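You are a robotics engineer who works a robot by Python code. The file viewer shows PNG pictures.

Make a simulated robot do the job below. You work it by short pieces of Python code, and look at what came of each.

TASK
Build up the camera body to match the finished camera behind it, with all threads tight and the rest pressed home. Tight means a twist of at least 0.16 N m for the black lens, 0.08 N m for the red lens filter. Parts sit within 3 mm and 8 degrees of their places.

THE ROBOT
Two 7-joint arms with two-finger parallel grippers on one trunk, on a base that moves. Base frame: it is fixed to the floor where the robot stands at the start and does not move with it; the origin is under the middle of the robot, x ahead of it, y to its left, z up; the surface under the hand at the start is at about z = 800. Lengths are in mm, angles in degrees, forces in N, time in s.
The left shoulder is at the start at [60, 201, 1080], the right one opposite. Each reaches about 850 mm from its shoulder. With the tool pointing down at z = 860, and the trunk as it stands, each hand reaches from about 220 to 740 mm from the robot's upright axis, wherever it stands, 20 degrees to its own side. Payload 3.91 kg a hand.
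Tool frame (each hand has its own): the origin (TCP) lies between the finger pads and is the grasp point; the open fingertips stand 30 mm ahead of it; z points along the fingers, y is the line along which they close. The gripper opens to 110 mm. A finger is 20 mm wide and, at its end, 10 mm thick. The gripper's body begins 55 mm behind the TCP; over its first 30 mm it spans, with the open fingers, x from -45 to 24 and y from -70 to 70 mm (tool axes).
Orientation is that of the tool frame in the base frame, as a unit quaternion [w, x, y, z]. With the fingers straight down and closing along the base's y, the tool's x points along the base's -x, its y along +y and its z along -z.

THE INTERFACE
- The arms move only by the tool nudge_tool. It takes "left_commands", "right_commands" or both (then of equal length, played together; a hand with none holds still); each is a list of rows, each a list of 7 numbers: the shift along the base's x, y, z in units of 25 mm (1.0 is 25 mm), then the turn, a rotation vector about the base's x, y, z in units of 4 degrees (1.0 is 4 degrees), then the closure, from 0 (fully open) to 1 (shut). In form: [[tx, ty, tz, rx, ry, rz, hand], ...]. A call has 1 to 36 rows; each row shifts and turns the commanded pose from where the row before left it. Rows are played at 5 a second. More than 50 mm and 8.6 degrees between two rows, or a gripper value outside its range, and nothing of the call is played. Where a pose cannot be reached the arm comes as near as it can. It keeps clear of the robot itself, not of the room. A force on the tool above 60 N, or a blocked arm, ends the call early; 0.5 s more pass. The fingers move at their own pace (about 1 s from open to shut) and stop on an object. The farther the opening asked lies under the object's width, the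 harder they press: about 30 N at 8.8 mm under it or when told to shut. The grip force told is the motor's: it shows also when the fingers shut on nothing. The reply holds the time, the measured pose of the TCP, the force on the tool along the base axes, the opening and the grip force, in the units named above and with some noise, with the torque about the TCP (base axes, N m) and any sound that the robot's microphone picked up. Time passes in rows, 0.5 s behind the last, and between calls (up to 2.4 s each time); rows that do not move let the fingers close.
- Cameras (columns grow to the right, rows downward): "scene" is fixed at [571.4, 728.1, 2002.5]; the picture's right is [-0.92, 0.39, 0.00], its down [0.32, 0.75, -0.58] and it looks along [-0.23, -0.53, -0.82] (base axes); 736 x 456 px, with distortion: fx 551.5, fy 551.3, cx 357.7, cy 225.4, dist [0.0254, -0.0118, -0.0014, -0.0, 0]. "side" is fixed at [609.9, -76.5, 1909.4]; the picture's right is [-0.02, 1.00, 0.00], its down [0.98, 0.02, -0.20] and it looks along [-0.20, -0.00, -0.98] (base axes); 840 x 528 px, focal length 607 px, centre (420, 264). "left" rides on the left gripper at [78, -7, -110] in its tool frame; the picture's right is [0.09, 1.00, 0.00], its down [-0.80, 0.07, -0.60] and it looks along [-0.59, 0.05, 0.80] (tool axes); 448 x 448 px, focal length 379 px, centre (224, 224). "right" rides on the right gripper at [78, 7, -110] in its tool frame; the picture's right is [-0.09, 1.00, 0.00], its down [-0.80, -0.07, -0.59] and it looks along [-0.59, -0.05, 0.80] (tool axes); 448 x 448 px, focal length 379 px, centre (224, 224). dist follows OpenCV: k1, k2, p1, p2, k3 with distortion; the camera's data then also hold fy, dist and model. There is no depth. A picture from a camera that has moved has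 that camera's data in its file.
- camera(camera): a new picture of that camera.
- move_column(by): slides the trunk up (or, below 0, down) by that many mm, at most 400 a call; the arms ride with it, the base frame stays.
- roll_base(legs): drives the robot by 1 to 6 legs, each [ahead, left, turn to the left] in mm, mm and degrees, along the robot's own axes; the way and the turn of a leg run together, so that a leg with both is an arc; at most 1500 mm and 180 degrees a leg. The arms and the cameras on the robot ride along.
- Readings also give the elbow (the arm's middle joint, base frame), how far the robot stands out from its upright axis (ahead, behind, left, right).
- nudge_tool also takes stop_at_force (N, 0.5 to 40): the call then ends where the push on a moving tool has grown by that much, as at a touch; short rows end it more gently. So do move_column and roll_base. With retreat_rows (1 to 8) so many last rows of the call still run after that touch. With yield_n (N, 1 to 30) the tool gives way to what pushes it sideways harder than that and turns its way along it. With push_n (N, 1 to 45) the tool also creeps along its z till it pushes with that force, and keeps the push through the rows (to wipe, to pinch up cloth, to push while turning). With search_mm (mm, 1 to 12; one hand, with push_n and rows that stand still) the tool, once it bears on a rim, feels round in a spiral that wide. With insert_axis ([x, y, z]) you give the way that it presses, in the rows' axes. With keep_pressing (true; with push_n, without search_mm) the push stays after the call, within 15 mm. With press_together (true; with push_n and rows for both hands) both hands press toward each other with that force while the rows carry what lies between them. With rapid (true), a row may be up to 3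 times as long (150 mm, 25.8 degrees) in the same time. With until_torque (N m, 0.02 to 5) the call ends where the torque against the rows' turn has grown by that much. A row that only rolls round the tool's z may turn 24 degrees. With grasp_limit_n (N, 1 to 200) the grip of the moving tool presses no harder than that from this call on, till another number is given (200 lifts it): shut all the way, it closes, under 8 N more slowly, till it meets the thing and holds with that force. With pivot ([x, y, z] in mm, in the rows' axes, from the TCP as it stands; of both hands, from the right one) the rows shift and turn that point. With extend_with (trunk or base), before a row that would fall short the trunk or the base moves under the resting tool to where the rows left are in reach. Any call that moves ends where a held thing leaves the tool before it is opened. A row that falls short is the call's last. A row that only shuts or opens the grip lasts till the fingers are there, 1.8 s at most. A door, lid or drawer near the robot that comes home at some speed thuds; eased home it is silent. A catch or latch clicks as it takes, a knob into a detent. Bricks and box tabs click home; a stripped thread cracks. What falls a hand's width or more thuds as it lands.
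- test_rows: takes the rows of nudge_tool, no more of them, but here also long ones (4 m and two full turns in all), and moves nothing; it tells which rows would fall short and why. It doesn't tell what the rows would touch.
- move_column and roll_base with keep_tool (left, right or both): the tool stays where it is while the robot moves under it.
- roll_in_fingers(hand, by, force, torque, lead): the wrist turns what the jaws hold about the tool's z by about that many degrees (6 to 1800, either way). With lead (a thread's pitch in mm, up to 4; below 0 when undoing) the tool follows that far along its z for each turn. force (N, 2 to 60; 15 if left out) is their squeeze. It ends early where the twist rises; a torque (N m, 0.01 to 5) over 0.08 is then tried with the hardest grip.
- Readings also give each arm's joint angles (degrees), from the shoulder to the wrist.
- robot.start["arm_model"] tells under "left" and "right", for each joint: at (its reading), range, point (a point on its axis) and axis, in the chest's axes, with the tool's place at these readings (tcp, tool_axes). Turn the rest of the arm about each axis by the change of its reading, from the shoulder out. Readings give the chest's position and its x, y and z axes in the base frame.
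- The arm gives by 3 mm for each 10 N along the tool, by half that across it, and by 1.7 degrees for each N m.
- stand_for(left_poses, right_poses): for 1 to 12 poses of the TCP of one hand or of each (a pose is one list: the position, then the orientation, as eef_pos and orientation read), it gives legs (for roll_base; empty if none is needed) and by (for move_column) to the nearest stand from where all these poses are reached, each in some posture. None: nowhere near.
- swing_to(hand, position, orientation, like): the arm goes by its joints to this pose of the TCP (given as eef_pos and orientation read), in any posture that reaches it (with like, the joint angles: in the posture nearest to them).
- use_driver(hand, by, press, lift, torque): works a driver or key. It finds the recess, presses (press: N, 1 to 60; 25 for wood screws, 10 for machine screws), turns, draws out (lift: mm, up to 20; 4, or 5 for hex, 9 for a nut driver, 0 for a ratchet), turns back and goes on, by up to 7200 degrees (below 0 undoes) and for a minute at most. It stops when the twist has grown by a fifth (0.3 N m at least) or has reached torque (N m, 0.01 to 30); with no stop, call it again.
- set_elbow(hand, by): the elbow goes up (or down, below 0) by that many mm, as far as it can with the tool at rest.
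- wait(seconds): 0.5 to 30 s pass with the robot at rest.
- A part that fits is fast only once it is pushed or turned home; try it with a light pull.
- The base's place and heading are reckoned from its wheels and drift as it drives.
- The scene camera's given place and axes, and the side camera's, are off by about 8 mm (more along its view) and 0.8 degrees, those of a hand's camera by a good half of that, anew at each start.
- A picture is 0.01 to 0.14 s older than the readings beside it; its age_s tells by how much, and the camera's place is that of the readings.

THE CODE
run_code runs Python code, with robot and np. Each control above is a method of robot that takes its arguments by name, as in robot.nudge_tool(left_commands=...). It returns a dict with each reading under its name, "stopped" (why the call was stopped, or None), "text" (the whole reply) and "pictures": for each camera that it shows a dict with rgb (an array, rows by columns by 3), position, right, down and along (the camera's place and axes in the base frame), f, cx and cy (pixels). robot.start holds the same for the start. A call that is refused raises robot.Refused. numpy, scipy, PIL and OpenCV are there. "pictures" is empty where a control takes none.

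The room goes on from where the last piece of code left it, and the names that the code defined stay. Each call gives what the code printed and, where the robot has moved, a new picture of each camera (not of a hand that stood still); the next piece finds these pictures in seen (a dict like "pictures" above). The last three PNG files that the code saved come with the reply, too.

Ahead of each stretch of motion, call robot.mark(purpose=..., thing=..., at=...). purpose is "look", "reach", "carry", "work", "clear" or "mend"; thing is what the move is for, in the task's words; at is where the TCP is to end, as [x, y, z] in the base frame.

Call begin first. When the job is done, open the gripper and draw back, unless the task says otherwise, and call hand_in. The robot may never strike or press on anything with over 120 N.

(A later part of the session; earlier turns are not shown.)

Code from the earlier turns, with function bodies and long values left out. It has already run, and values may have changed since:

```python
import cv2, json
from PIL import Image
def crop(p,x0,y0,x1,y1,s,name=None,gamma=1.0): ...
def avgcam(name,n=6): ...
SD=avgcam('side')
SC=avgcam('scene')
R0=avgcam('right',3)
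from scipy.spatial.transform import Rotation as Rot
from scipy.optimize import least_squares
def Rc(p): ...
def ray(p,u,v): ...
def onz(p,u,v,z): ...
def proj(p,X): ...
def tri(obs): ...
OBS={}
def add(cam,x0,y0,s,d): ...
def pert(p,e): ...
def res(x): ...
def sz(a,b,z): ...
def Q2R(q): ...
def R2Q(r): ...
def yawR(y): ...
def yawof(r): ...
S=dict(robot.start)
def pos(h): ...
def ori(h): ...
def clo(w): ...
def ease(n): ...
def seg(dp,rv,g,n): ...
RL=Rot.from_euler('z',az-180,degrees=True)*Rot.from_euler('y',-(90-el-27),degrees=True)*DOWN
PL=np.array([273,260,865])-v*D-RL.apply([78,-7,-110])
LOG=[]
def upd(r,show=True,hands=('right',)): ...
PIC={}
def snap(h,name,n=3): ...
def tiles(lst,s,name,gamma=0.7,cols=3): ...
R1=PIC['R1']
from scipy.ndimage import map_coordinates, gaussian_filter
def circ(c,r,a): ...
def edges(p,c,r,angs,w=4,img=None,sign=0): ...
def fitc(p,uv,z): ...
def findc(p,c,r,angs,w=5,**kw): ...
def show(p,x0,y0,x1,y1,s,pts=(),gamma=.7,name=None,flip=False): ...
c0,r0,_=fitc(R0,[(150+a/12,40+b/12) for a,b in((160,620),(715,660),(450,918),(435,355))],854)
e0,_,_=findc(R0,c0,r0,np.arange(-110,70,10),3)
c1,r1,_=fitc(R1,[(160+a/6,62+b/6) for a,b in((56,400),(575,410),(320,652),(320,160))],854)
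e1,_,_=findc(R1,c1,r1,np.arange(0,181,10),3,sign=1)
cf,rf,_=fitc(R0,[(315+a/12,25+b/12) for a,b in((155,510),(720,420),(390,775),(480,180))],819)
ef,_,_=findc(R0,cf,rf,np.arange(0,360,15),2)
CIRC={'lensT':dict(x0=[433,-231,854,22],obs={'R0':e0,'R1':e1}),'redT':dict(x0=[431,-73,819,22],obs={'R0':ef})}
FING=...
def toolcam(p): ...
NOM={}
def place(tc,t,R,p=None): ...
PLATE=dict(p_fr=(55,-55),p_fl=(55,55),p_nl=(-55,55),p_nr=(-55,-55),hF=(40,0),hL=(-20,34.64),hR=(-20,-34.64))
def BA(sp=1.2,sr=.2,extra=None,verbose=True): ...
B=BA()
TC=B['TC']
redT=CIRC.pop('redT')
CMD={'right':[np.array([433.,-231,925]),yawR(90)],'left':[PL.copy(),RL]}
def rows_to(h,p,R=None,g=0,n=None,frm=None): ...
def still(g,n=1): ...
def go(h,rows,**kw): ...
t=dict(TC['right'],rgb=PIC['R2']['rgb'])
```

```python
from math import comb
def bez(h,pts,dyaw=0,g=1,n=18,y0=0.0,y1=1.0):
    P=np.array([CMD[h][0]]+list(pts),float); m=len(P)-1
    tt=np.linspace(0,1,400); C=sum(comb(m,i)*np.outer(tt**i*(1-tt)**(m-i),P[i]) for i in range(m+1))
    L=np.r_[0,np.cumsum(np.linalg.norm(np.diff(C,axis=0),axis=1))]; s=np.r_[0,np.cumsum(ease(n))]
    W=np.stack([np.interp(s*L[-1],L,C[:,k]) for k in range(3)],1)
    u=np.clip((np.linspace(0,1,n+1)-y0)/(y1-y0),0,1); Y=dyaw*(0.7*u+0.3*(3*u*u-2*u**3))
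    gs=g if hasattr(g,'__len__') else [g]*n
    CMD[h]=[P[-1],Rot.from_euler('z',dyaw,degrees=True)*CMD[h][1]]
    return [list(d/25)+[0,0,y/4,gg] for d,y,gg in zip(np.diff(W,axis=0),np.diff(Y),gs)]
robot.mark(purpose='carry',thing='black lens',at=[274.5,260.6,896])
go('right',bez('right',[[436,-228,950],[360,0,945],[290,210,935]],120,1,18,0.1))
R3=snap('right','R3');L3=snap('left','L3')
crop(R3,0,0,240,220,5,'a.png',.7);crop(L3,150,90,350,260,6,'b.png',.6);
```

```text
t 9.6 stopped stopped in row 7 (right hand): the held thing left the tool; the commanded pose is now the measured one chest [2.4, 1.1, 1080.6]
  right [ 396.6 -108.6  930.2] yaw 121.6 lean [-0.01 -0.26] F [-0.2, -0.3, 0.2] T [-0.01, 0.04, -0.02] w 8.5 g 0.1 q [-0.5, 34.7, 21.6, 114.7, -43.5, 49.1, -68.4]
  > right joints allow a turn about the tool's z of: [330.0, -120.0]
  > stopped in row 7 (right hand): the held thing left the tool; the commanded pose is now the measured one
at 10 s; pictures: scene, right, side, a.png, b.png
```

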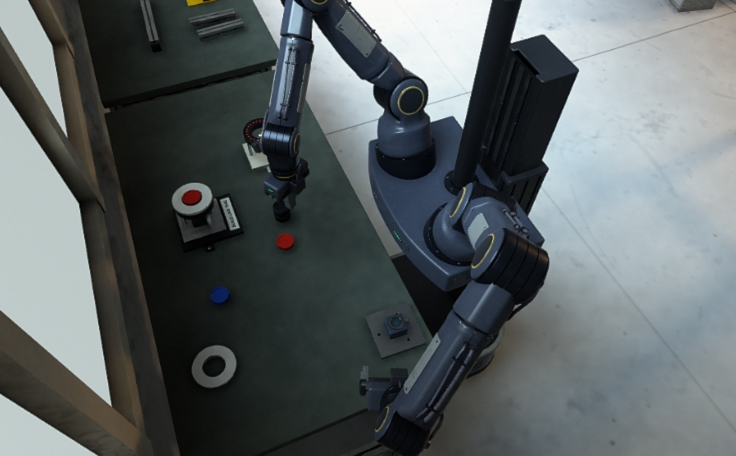

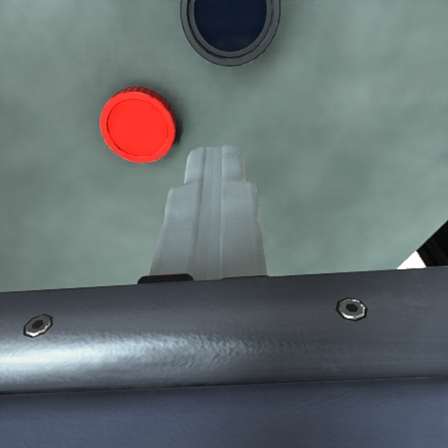

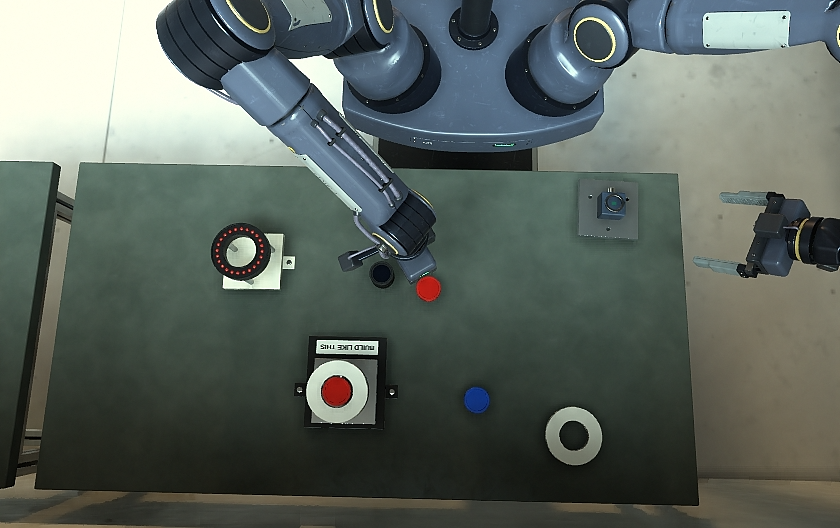

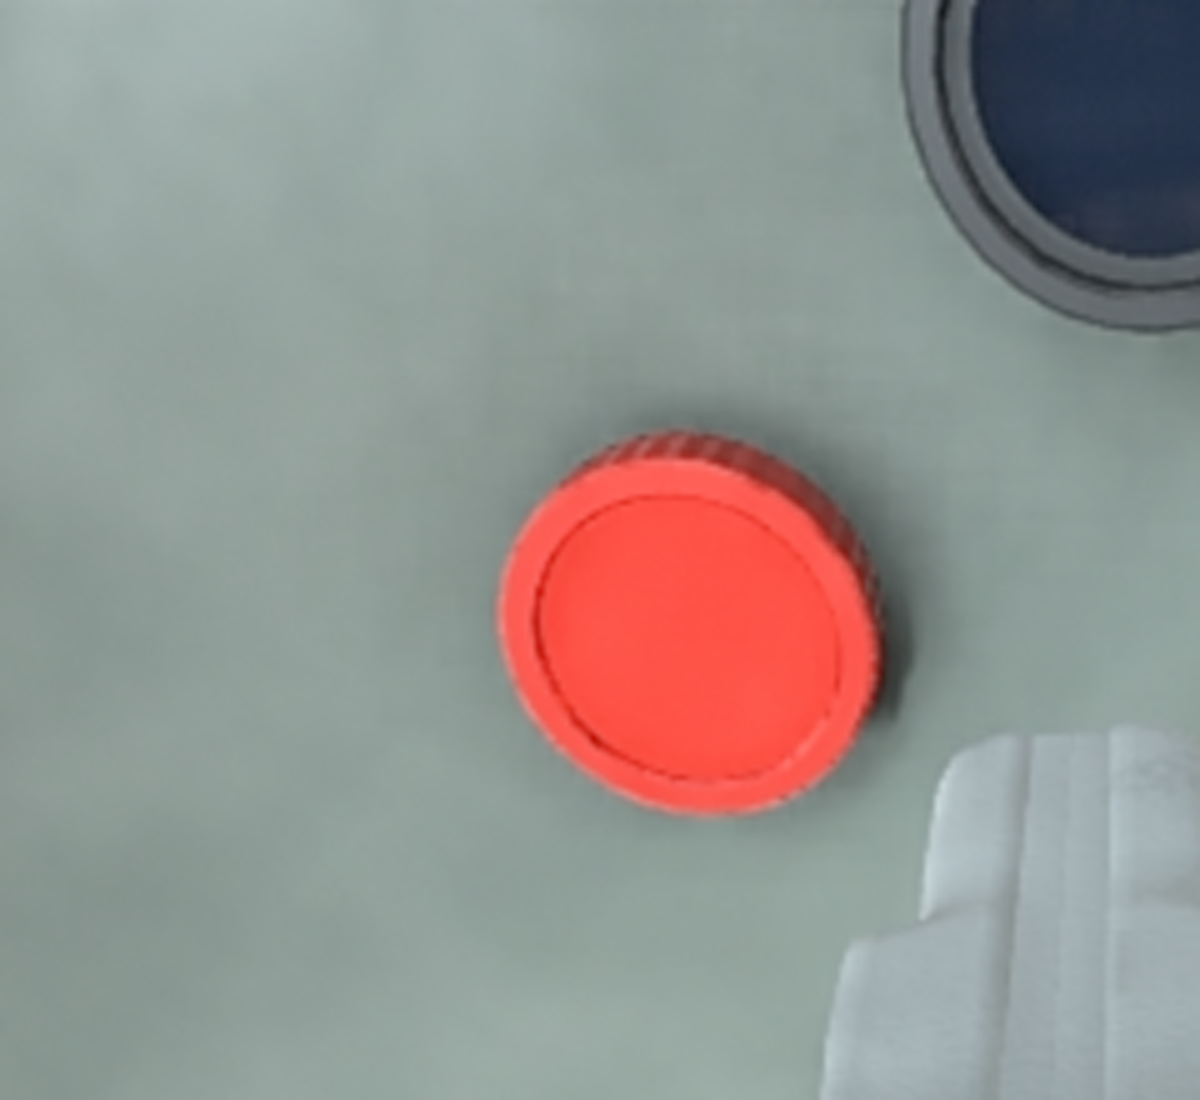

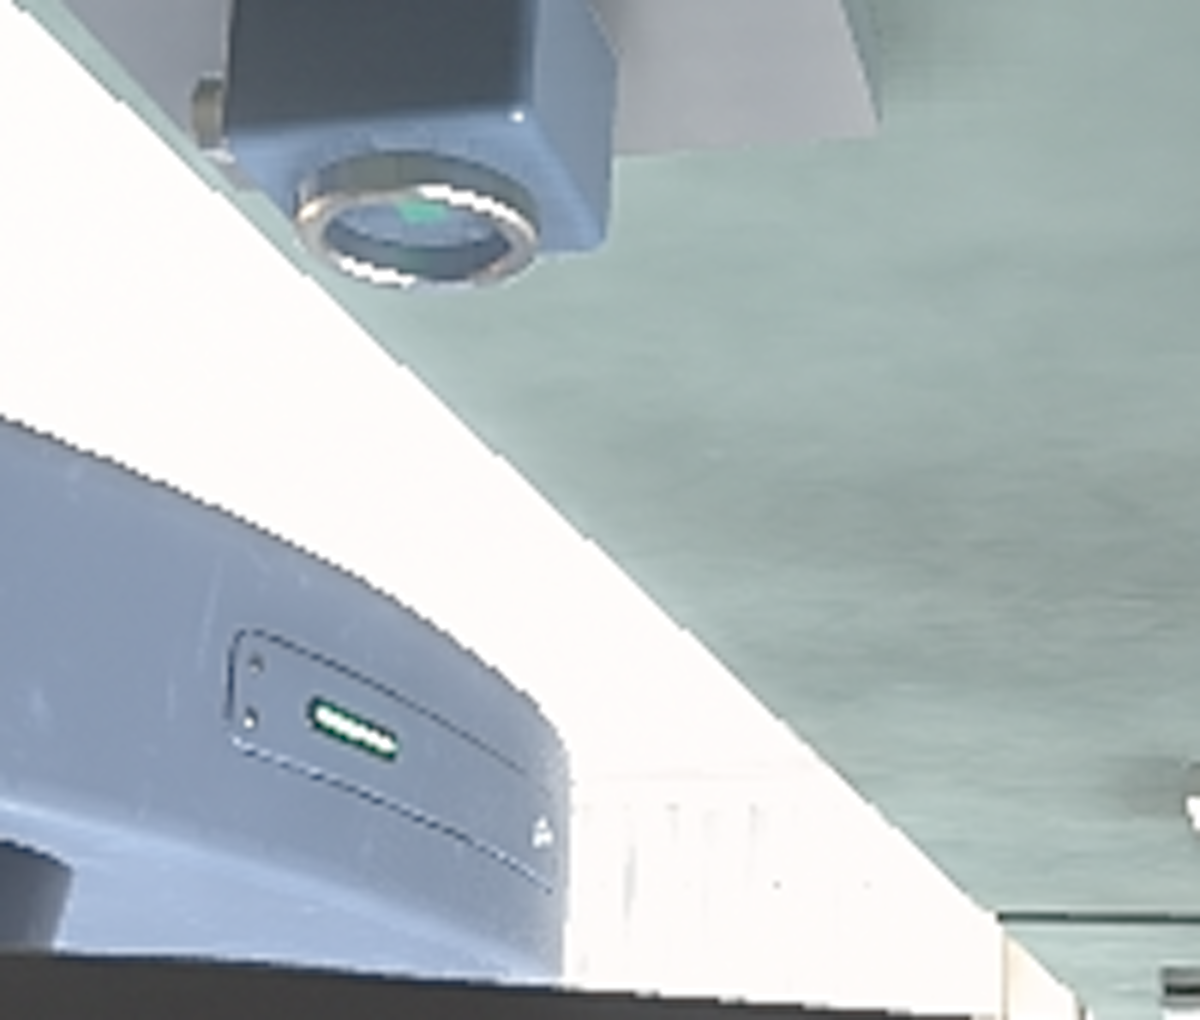

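```python
print(LOG[-1]['text'])
def cam(p): return place(TC[p['cam']],p['tcp'],p['R'],p) if p['cam'] in TC else pert(p,B['E'][p['cam']])
c3=cam(R3)
c,r_,_=fitc(c3,[(902/5,50/5),(1150/5,330/5),(280,10)],850.2)
e3,cl,rl=findc(c3,c,r_,np.arange(30,215,10),3,sign=1)
c,r_,_=fitc(c3,[(498/5,610/5),(710/5,815/5),(880/5,660/5),(670/5,458/5)],814.2)
ef3,cf3,rf3=findc(c3,c,r_,np.arange(0,360,15),2)
SD3=snap('side','SD3');SC3=snap('scene','SC3')
a=show(SD3,360,255,450,310,7,[proj(cam(SD3),circ(cl,21,np.arange(0,360,30))),proj(cam(SD3),circ(cf3,22,np.arange(0,360,30)))])
b=show(SC3,245,197,335,252,7,[proj(cam(SC3),circ(cl,21,np.arange(0,360,30))),proj(cam(SC3),circ(cf3,22,np.arange(0,360,30)))],.55)
Image.fromarray(np.hstack([a,b])).save('a.png')
show(R3,165,0,300,80,8,[e3],name='b.png');
```

```text
t: 9.6
left_eef_pos: [349.2, 409.3, 947.6]
left_orientation: [0.197, 0.784, 0.501, -0.31]
left_ft_force: [0.7, -0.3, -0.8]
left_ft_torque: [0.01, -0.01, 0.0]
left_gripper_width: 110.0
left_grasp_force: 0.1
left_joint angles: [45.7, 34.2, 6.1, 84.2, 0.6, 87.5, -151.7]
left_elbow: [194.0, 425.3, 1294.8]
right_eef_pos: [396.6, -108.6, 930.2]
right_orientation: [0.002, 0.873, -0.488, 0.001]
right_ft_force: [-0.2, -0.3, 0.2]
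right_ft_torque: [-0.01, 0.04, -0.02]
right_gripper_width: 8.5
right_grasp_force: 0.1
right_joint angles: [-0.5, 34.7, 21.6, 114.7, -43.5, 49.1, -68.4]
right_elbow: [250.2, -295.8, 1341.0]
right joints allow a turn about the tool's z of: [330.0, -120.0]
trunk travel left (down, up): [-524.0, 66.0]
robot x, y, heading: [-0.4, -0.3, 0.1]
stands out: [470.0, 287.0, 600.0, 367.0]
chest position: [2.4, 1.1, 1080.6]
chest axes: [[1.0, -0.0001, -0.0018], [0.0001, 1.0, -0.0008], [0.0018, 0.0008, 1.0]]
stopped in row 7 (right hand): the held thing left the tool; the commanded pose is now the measured one
circle [ 413.27 -153.5   850.2 ] 21.31 0.04
circle [432.69 -70.27 814.2 ] 22.34 0.09
at 10 s; pictures: a.png, b.png
```

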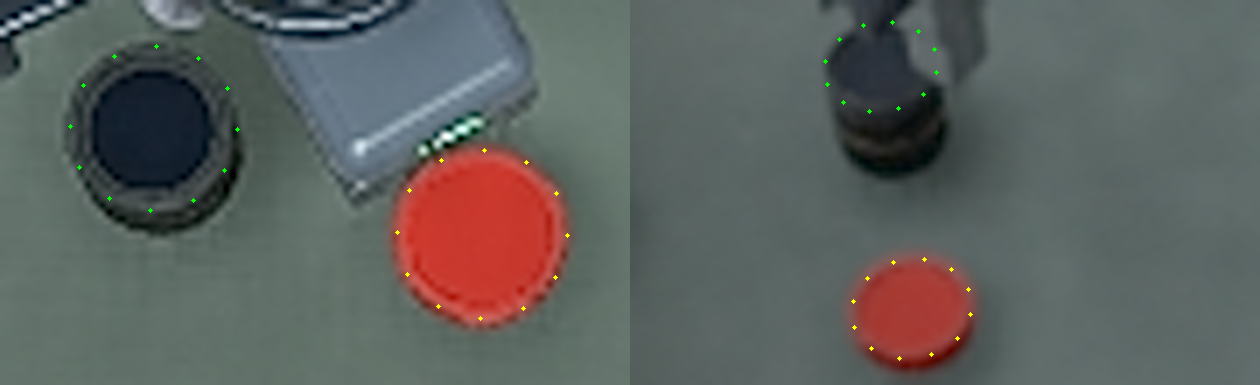

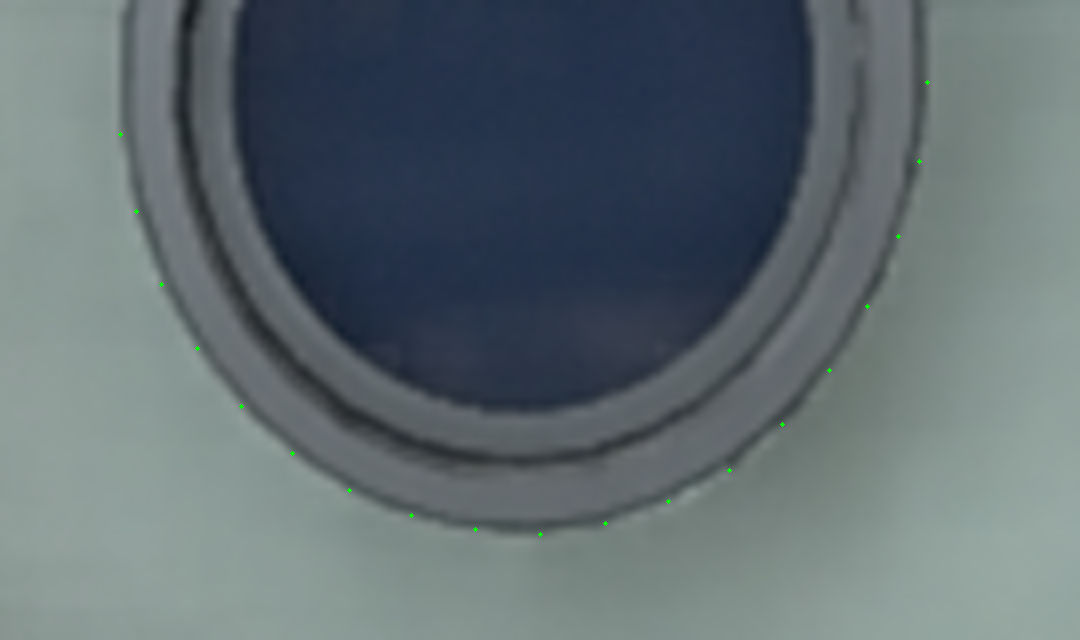

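```python
def sync(h): CMD[h]=[pos(h),ori(h)]
sync('right')
robot.mark(purpose='mend',thing='black lens',at=[413.3,-153.4,843])
rows=rows_to('right',[413.3,-153.4,905],yawR(150),clo(66),6)+rows_to('right',[413.3,-153.4,843],None,clo(66),5)+still(1,4)
go('right',rows)
R4=snap('right','R4')
t=dict(TC['right'],rgb=R4['rgb'])
e,c,r_=findc(t,[0,0,-7],21,np.arange(130,231,10),5,sign=1)
show(t,110,90,330,300,5,[proj(t,circ([0,0,-7],21,np.arange(0,360,10)))],name='a.png');
```

```text
t 13.8 stopped None chest [2.4, 1.1, 1080.6]
  right [ 413.2 -153.1  842.2] yaw 149.9 lean [0.03 0.11] F [0.1, -0.4, 2.5] T [0.0, 0.0, 0.01] w 42.3 g 29.6 q [9.4, 45.5, 18.3, 113.9, -58.2, 39.5, -94.5]
  > left_mean force: [0.24, 0.37, 0.31]
  > right_mean force: [0.78, -0.21, 1.83]
  > right joints allow a turn about the tool's z of: [360.0, -90.0]
circle [ 0.44 -0.09 -7.  ] 20.89 0.03
at 14 s; pictures: scene, right, side, a.png
```

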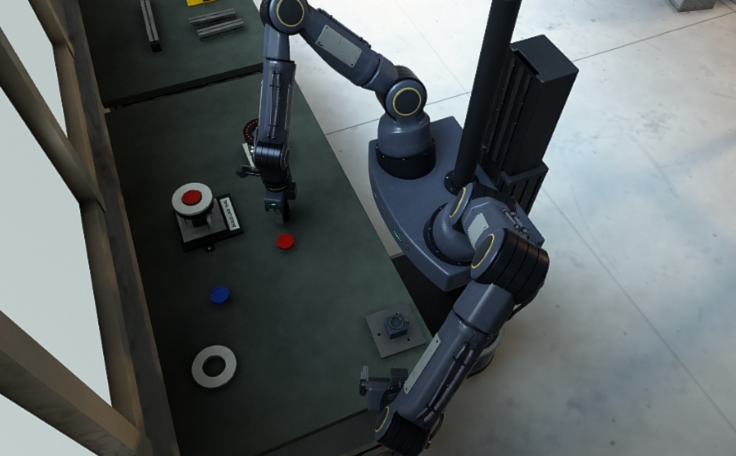

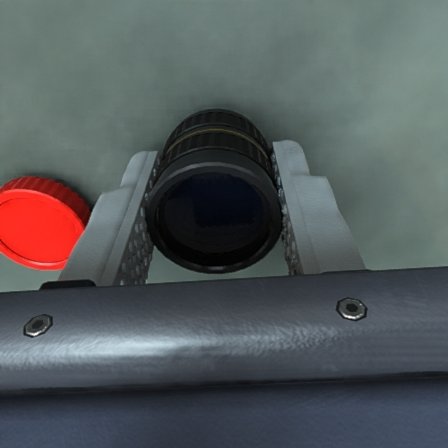

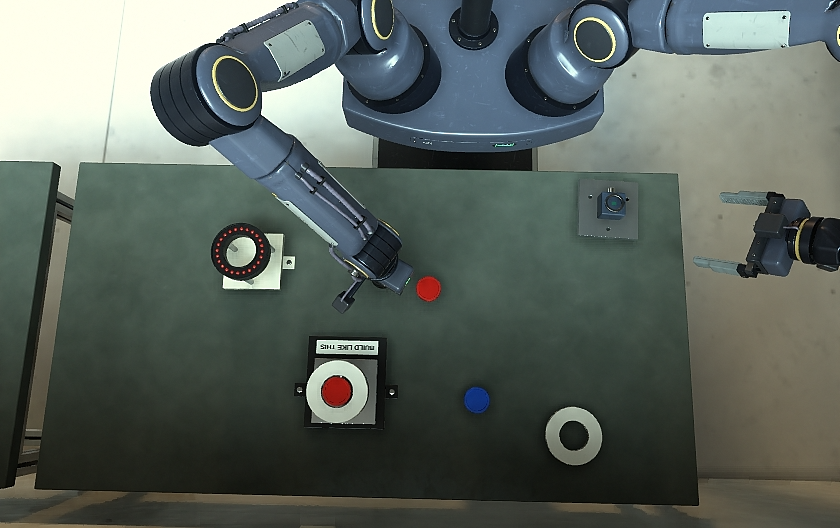

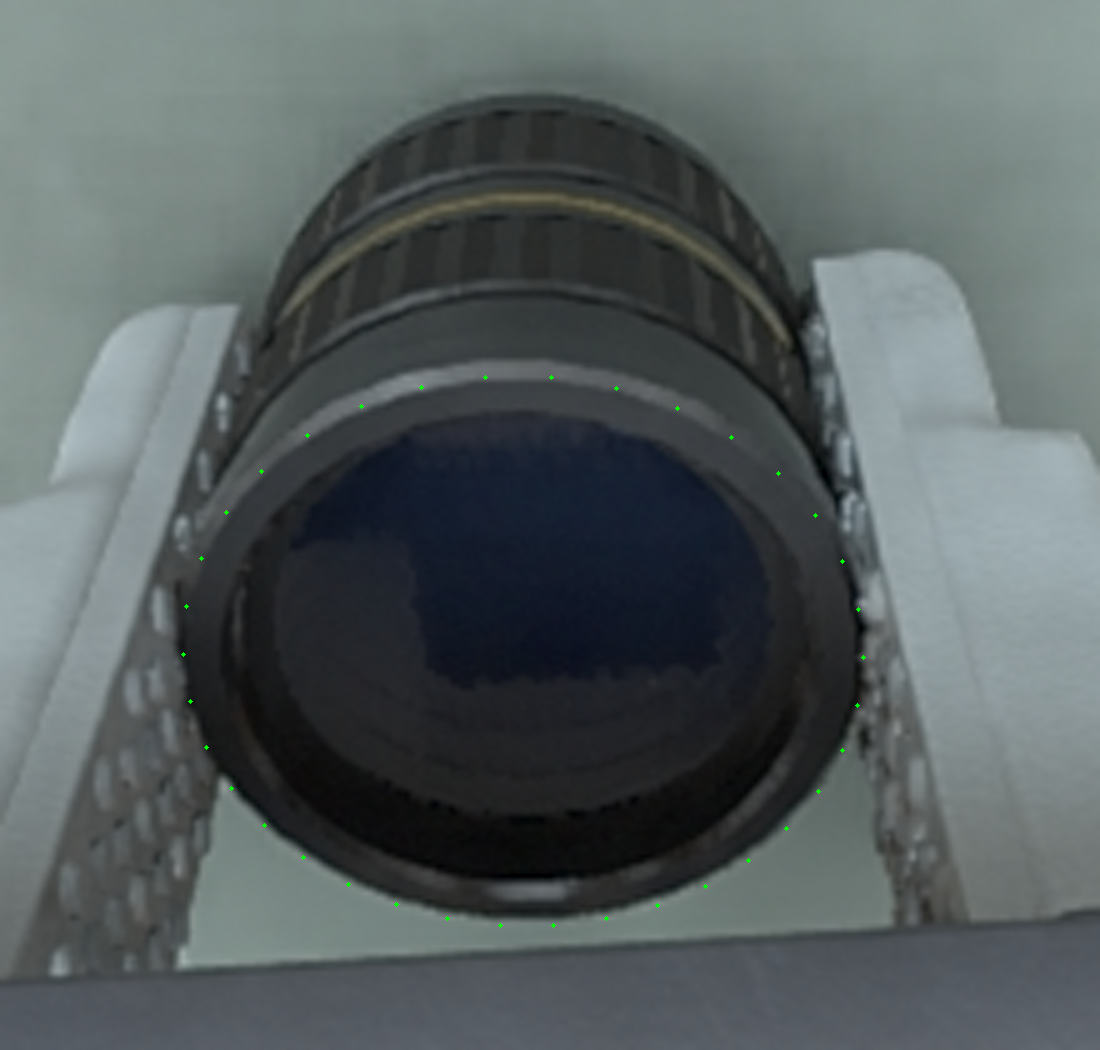

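```python
robot.mark(purpose='carry',thing='black lens',at=[274.5,260.6,890])
go('right',rows_to('right',[413.3,-153.4,870],None,1,5))
R5=snap('right','R5')
t=dict(TC['right'],rgb=R5['rgb'])
e,c5,r5=findc(t,[0,0,-7],21,np.arange(130,231,10),5,sign=1)
if S['stopped'] is None and abs((c5[0]-r5)-(c[0]-r_))<0.5:
    go('right',bez('right',[[370,-80,875],[320,90,885],[290,210,930]],60,1,22))
R6=snap('right','R6');L6=snap('left','L6')
t=dict(TC['right'],rgb=R6['rgb'])
e,c5,r5=findc(t,[0,0,-7],21,np.arange(130,231,10),5,sign=1)
crop(R6,0,0,240,220,5,'a.png',.7);crop(L6,150,90,350,260,6,'b.png',.6);
```

```text
t 15.2 stopped None chest [2.5, 1.1, 1080.6]
  right [ 413.7 -155.1  870.7] yaw 149.9 lean [-0.05  0.25] F [0.1, -0.9, -1.1] T [0.02, 0.01, -0.01] w 42.3 g 29.9 q [10.1, 41.6, 21.2, 114.1, -54.1, 43.0, -97.6]
  > right joints allow a turn about the tool's z of: [360.0, -80.0]
circle [ 0.28 -0.16 -7.  ] 20.72 0.03
t 20.1 stopped None chest [1.9, 3.0, 1079.9]
  right [290.7 210.7 929.1] yaw -150.2 lean [0.08 0.14] F [0.4, -1.1, -1.9] T [-0.01, 0.01, -0.04] w 42.3 g 30.1 q [-34.8, 67.9, 40.2, 87.2, -53.0, 66.2, -113.8]
  > right joints allow a turn about the tool's z of: [350.0, -60.0]
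circle [-6.92  0.81 -7.  ] 16.38 0.51
at 20 s; pictures: scene, right, side, a.png, b.png
```

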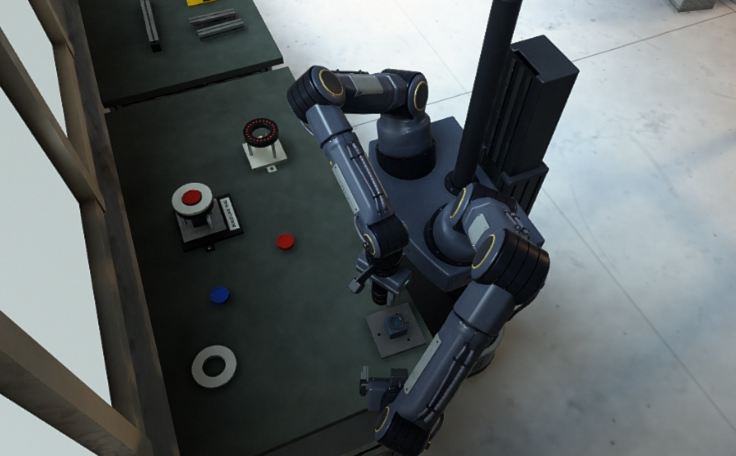

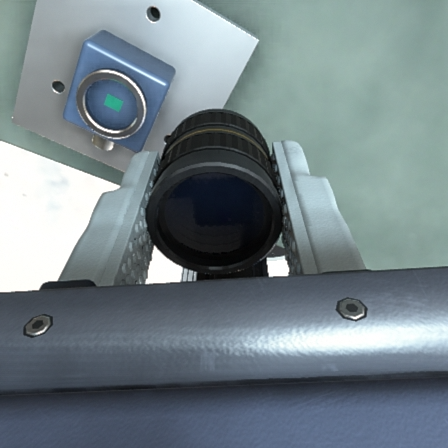

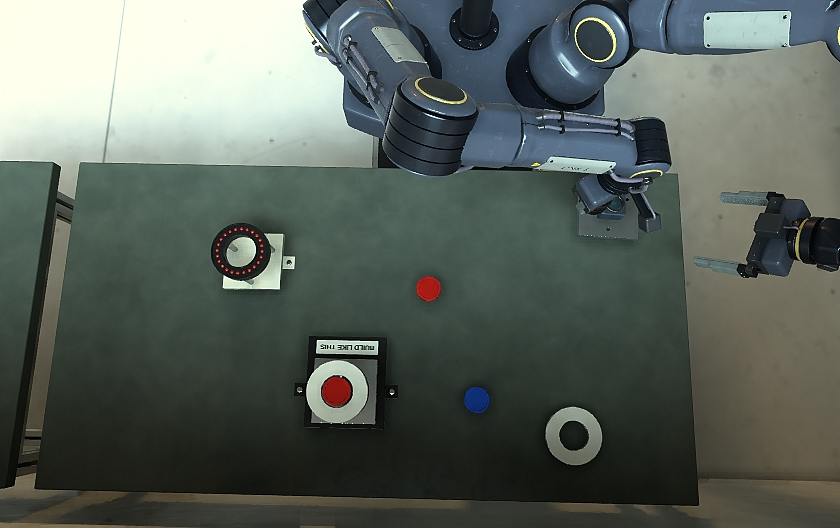

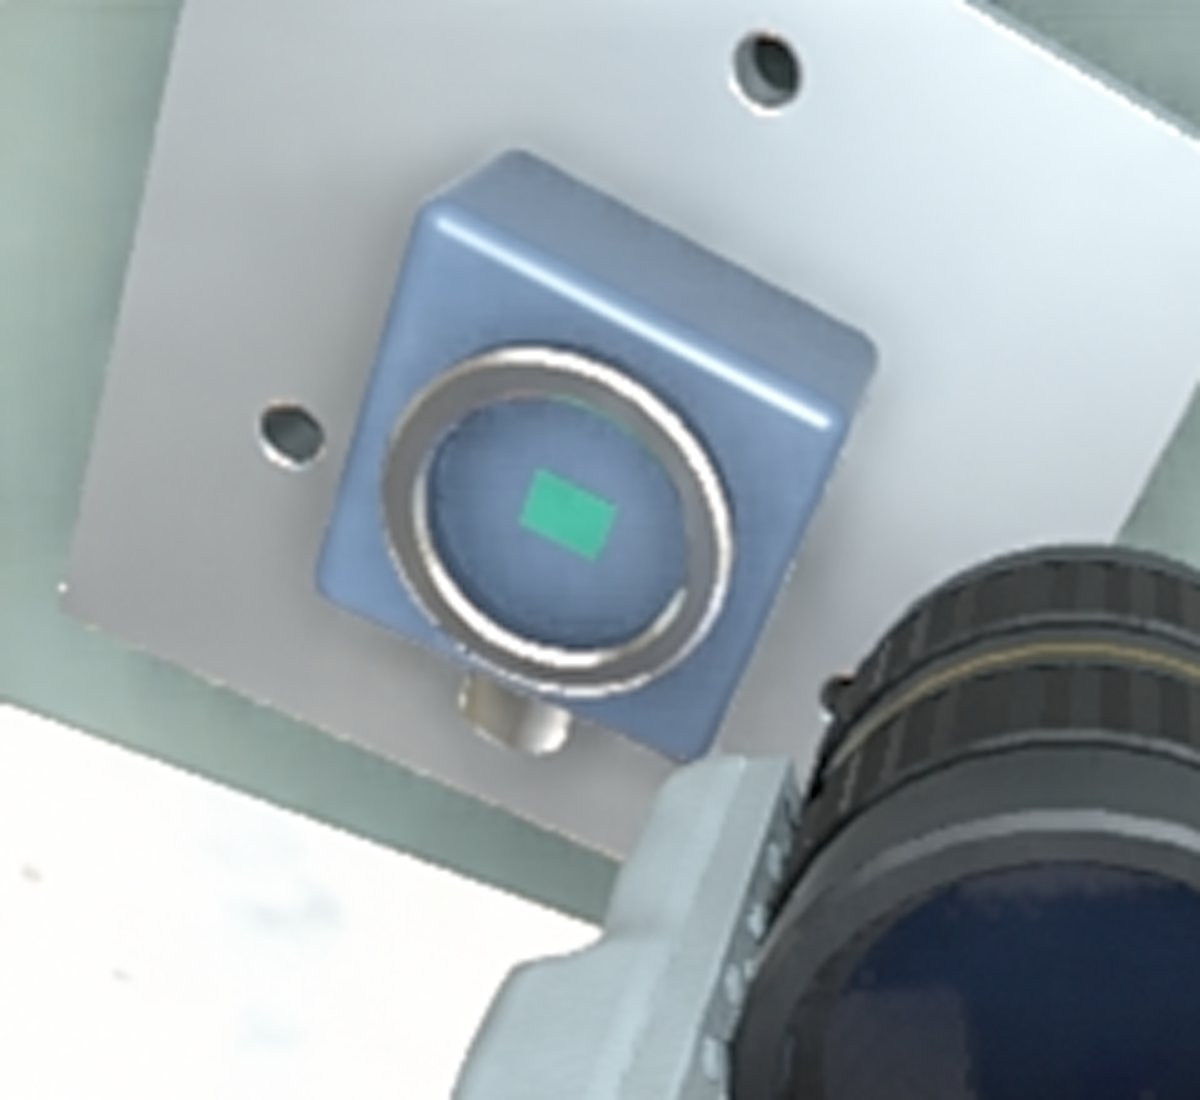

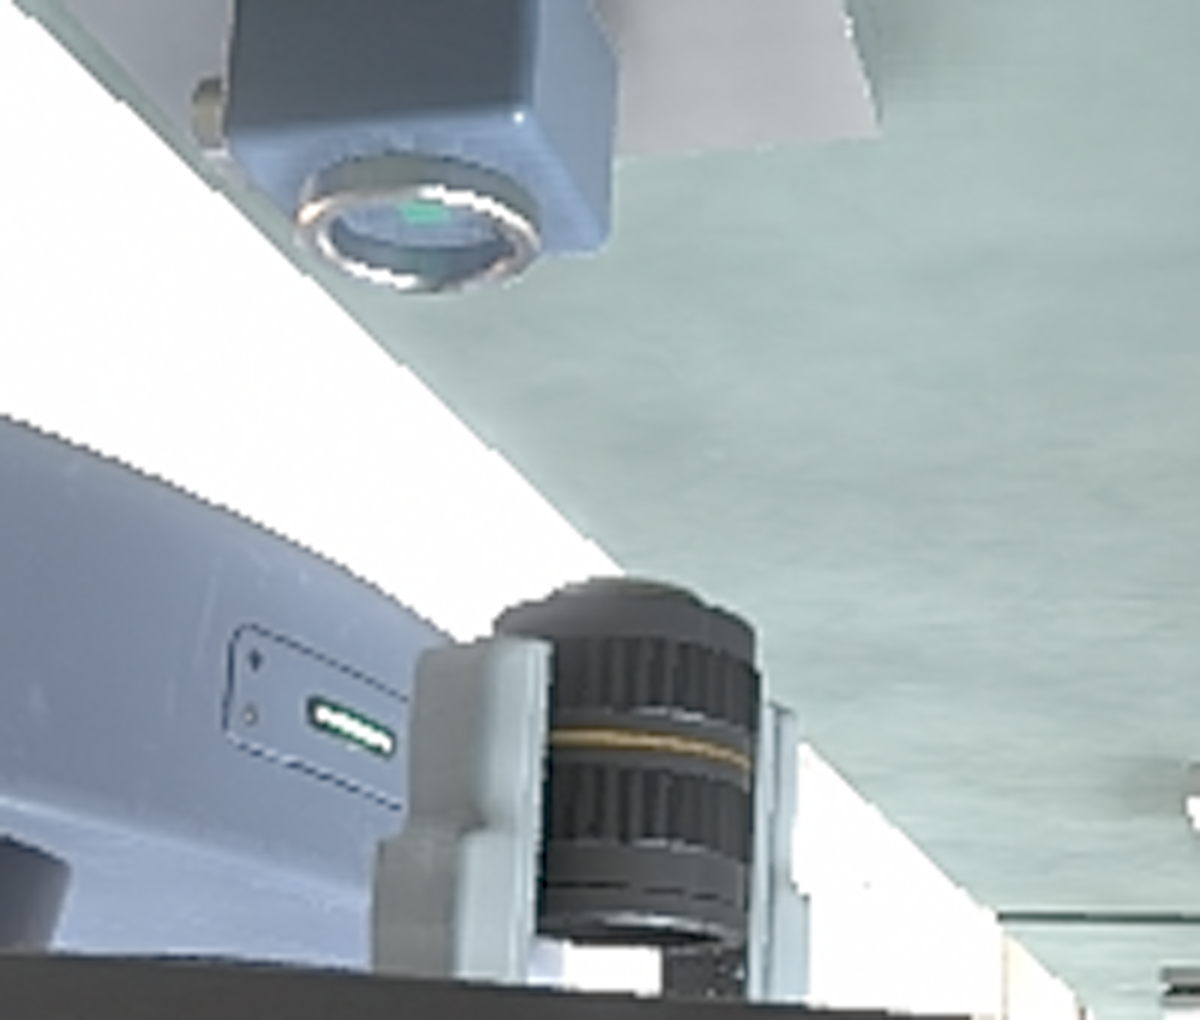

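```python
SD6=snap('side','SD6',5);SC6=snap('scene','SC6',5)
c6=cam(R6)
c,r_,_=fitc(c6,np.array([(383,490),(734,555),(585,700),(535,345)])/5,848)
print(c,r_)
em,cm,rm=findc(c6,c,r_,np.arange(0,360,15),1.5)
add('R6',0,0,5,dict(hF=(766,73),hL=(292,436),p_nl=(58,612)))
OBS['mount']['R6']=tuple(proj(c6,cm)[0])
redT['obs']['R3']=ef3; redT['x0']=[432.6,-70.3,814,22.3]; CIRC['redT']=redT
B=BA(); TC=B['TC']
print('mount in R6 coords',B['X']['mount']-B['D']['R6'][:3], fitc(cam(R6),em,B['X']['mount'][2]))
print(R6['R'].inv().apply(R6['position']-R6['tcp']))
t=dict(TC['right'],rgb=R6['rgb'])
a=show(R6,40,0,300,290,4,[em,proj(t,circ([0.6,0,-7],21,np.arange(0,360,10))),proj(t,circ([0.6,0,35],21,np.arange(-60,61,10)))],name='a.png')
```

```text
[275.30162083 261.29059746 848.        ] 17.156016460425054
circle [275.72 261.48 848.  ] 16.5 0.16
cost 35.56079708504293 a 9.601877342321869 plate [274.746 261.246 810.582  -2.9     0.989   0.994]
scene [ 0.62  1.93  1.64 -0.15 -0.07  0.38]
side [ 2.26 -2.82  9.82  0.29  0.43 -0.01]
right [ 2.93  1.89 11.76 -0.37  0.11  0.31]
left [-4.52  5.29  2.82  0.3   0.15  0.26]
R1 [-0.3  -0.83 -0.01 -0.05 -0.01 -0.  ]
L1 [ 0.3   0.62 -0.28 -0.02  0.06  0.01]
R0 [ 0.43  0.17 -0.13  0.01  0.03 -0.06]
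R3 [-0.15  0.4  -0.06  0.02  0.    0.01]
R6 [-0.18 -0.47  0.59 -0.01 -0.04  0.06]
{'mred': [617.8, -213.8, 918.1], 'lab_fr': [554.7, -268.8, 810.6], 'lab_nr': [529.7, -268.7, 810.6], 'lab_nl': [529.4, -157.6, 810.6], 'lab_fl': [554.5, -158.2, 810.4], 'tabL': [617.5, -131.6, 804.8], 'mp_fl': [672.6, -157.3, 822.1], 'mp_nl': [562.0, -157.9, 822.1], 'mp_nr': [562.6, -267.9, 822.3], 'mdif': [617.9, -213.7, 913.3], 'st_fr': [441.2, -444.6, 812.3], 'st_fl': [440.5, -340.1, 812.3], 'st_nl': [336.3, -341.2, 812.3], 'sttab': [388.2, -328.7, 804.7], 'lens': [435.0, -228.4, 848.8], 'legF': [427.8, -393.3, 811.0], 'blue': [627.8, 17.5, 813.8], 'dif': [684.9, 185.8, 810.5], 'mount': [274.9, 261.1, 847.3], 'red': [432.6, -70.4, 813.7], 'tabR': [617.3, -295.1, 804.7], 'p_fr': [326.3, 204.2, 810.6], 'p_fl': [331.8, 312.8, 810.6], 'p_nl': [223.2, 318.3, 810.6], 'p_nr': [217.7, 209.7, 810.6], 'hF': [314.4, 259.2, 810.6], 'hL': [256.6, 296.6, 810.6], 'hR': [253.2, 227.9, 810.6], 'lensT': [436.2, -228.8, 850.0, 21.3], 'redT': [432.4, -71.7, 817.9, 21.9]}
mount in R6 coords [275.07835196 261.6025298  846.70239414] (array([275.43561325, 261.55053288, 847.2925186 ]), np.float64(16.554926919097742), np.float64(0.1583840633202147))
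[  77.05271971    6.82176756 -109.82150005]
at 20 s; pictures: a.png
```

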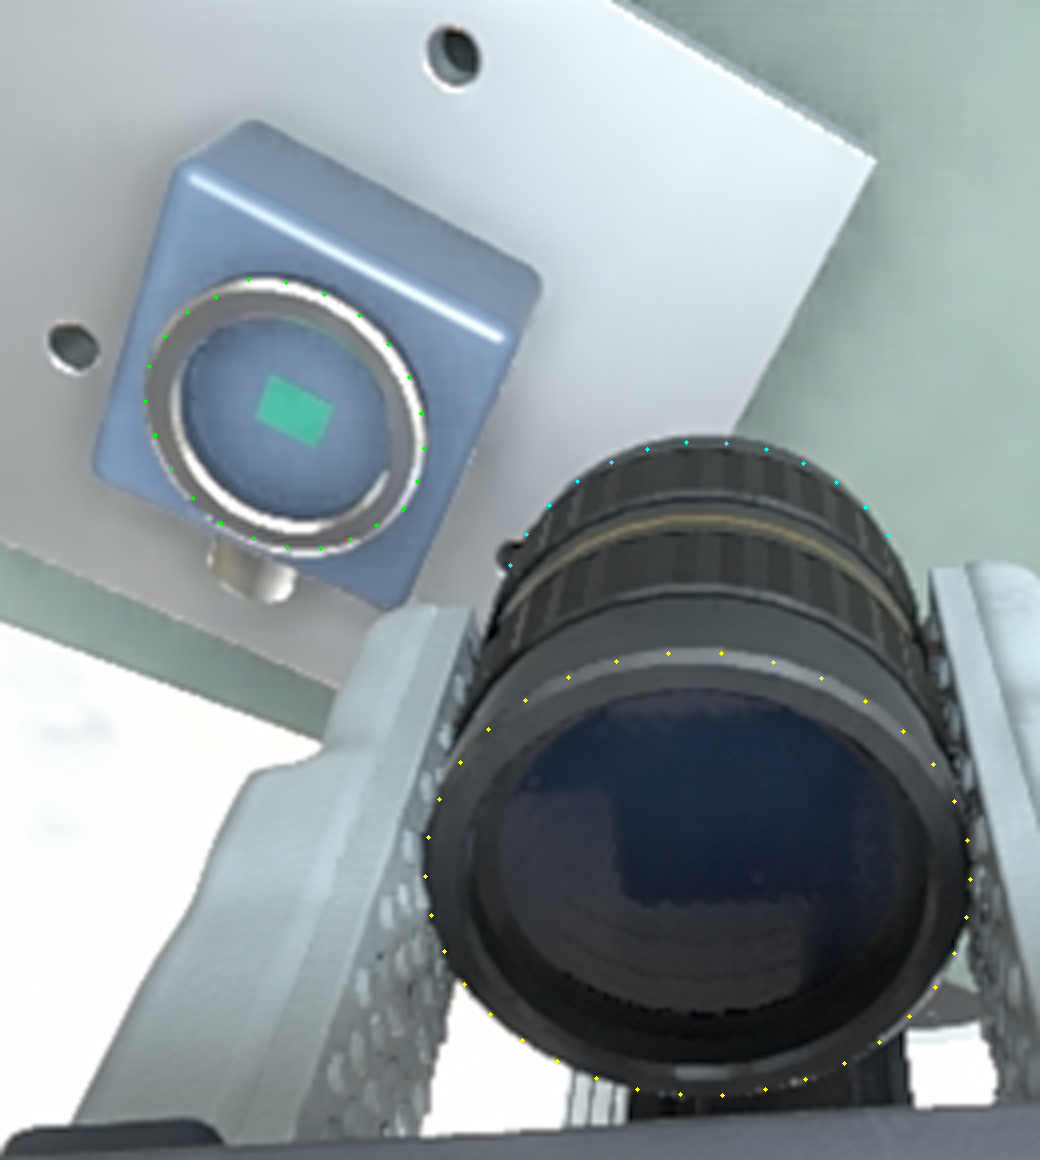

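```python
go('right',bez('right',[[275,261,925],[274.9,261.0,894]],45,1,8))
R7=snap('right','R7');L7=snap('left','L7')
CL=B['C']['L1']
A=np.arange(0,360,15)
def axpt(z): return pos('right')+ori('right').apply([0.6,0,z])
show(L7,160,90,280,220,9,[proj(CL,circ(B['X']['mount'],17,A)),proj(CL,circ(axpt(36),21,A)),proj(CL,circ(axpt(-7),21,A))],.55,'a.png',flip=True);
```

```text
t 22.2 stopped None chest [2.0, 3.1, 1080.2]
  right [275.3 262.5 893.7] yaw -105.3 lean [-0.07  0.09] F [0.6, 0.4, -1.8] T [0.0, 0.01, 0.0] w 42.3 g 29.4 q [-37.8, 79.9, 45.4, 77.1, -60.8, 70.1, -155.2]
  > right joints allow a turn about the tool's z of: [360.0, -20.0]
at 22 s; pictures: scene, right, side, a.png
```

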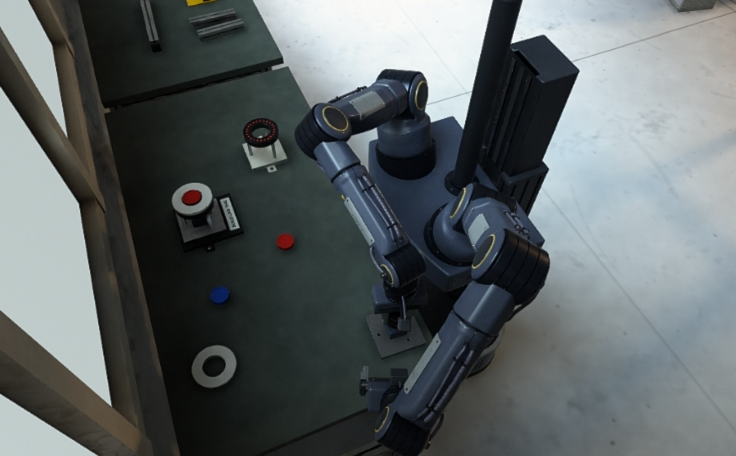

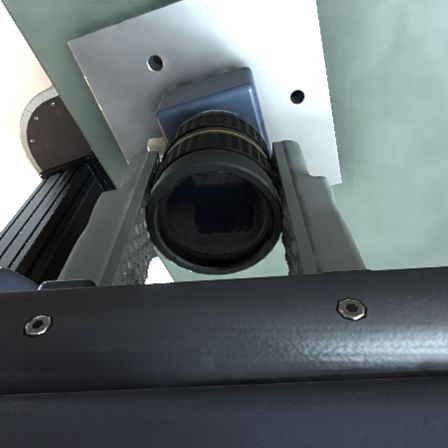

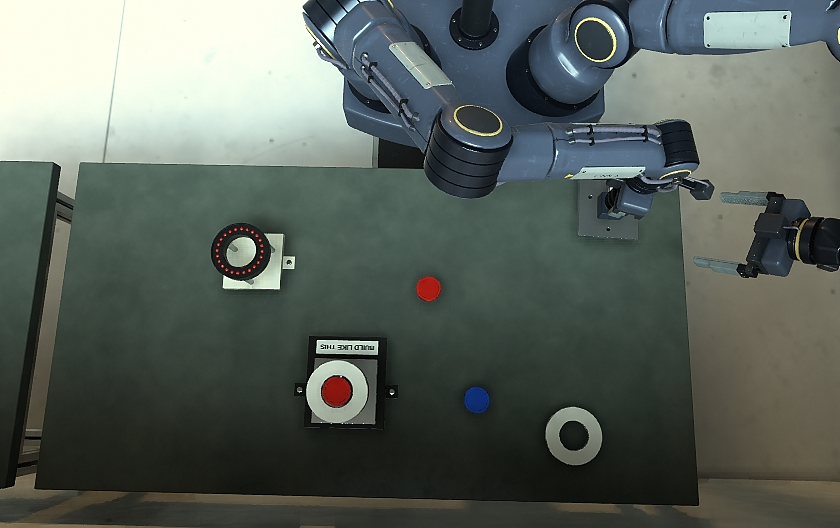

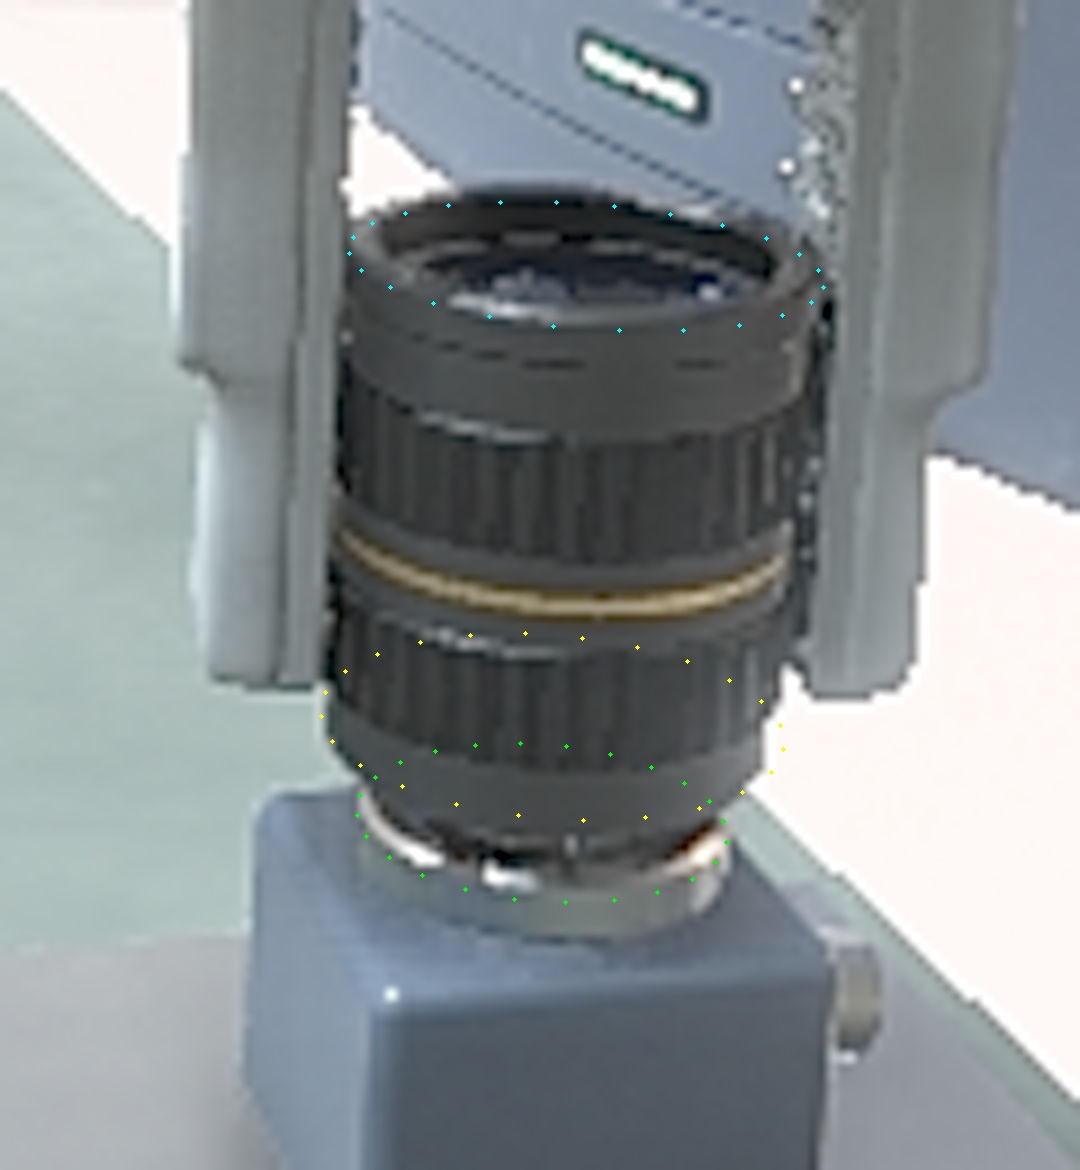

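```python
c7=cam(R7);X=B['X']
show(R7,55,25,355,195,4,[proj(c7,[X[k] for k in PLATE]),proj(c7,circ(X['hF'],4,A[::2])),proj(c7,circ(X['hL'],4,A[::2]))],name='a.png')
tiles([(R7,140,48,30),(R7,282,82,30),(R7,55,28,30),(R7,325,168,30)],16,'b.png',cols=2)
```

```text
at 22 s; pictures: a.png, b.png
```

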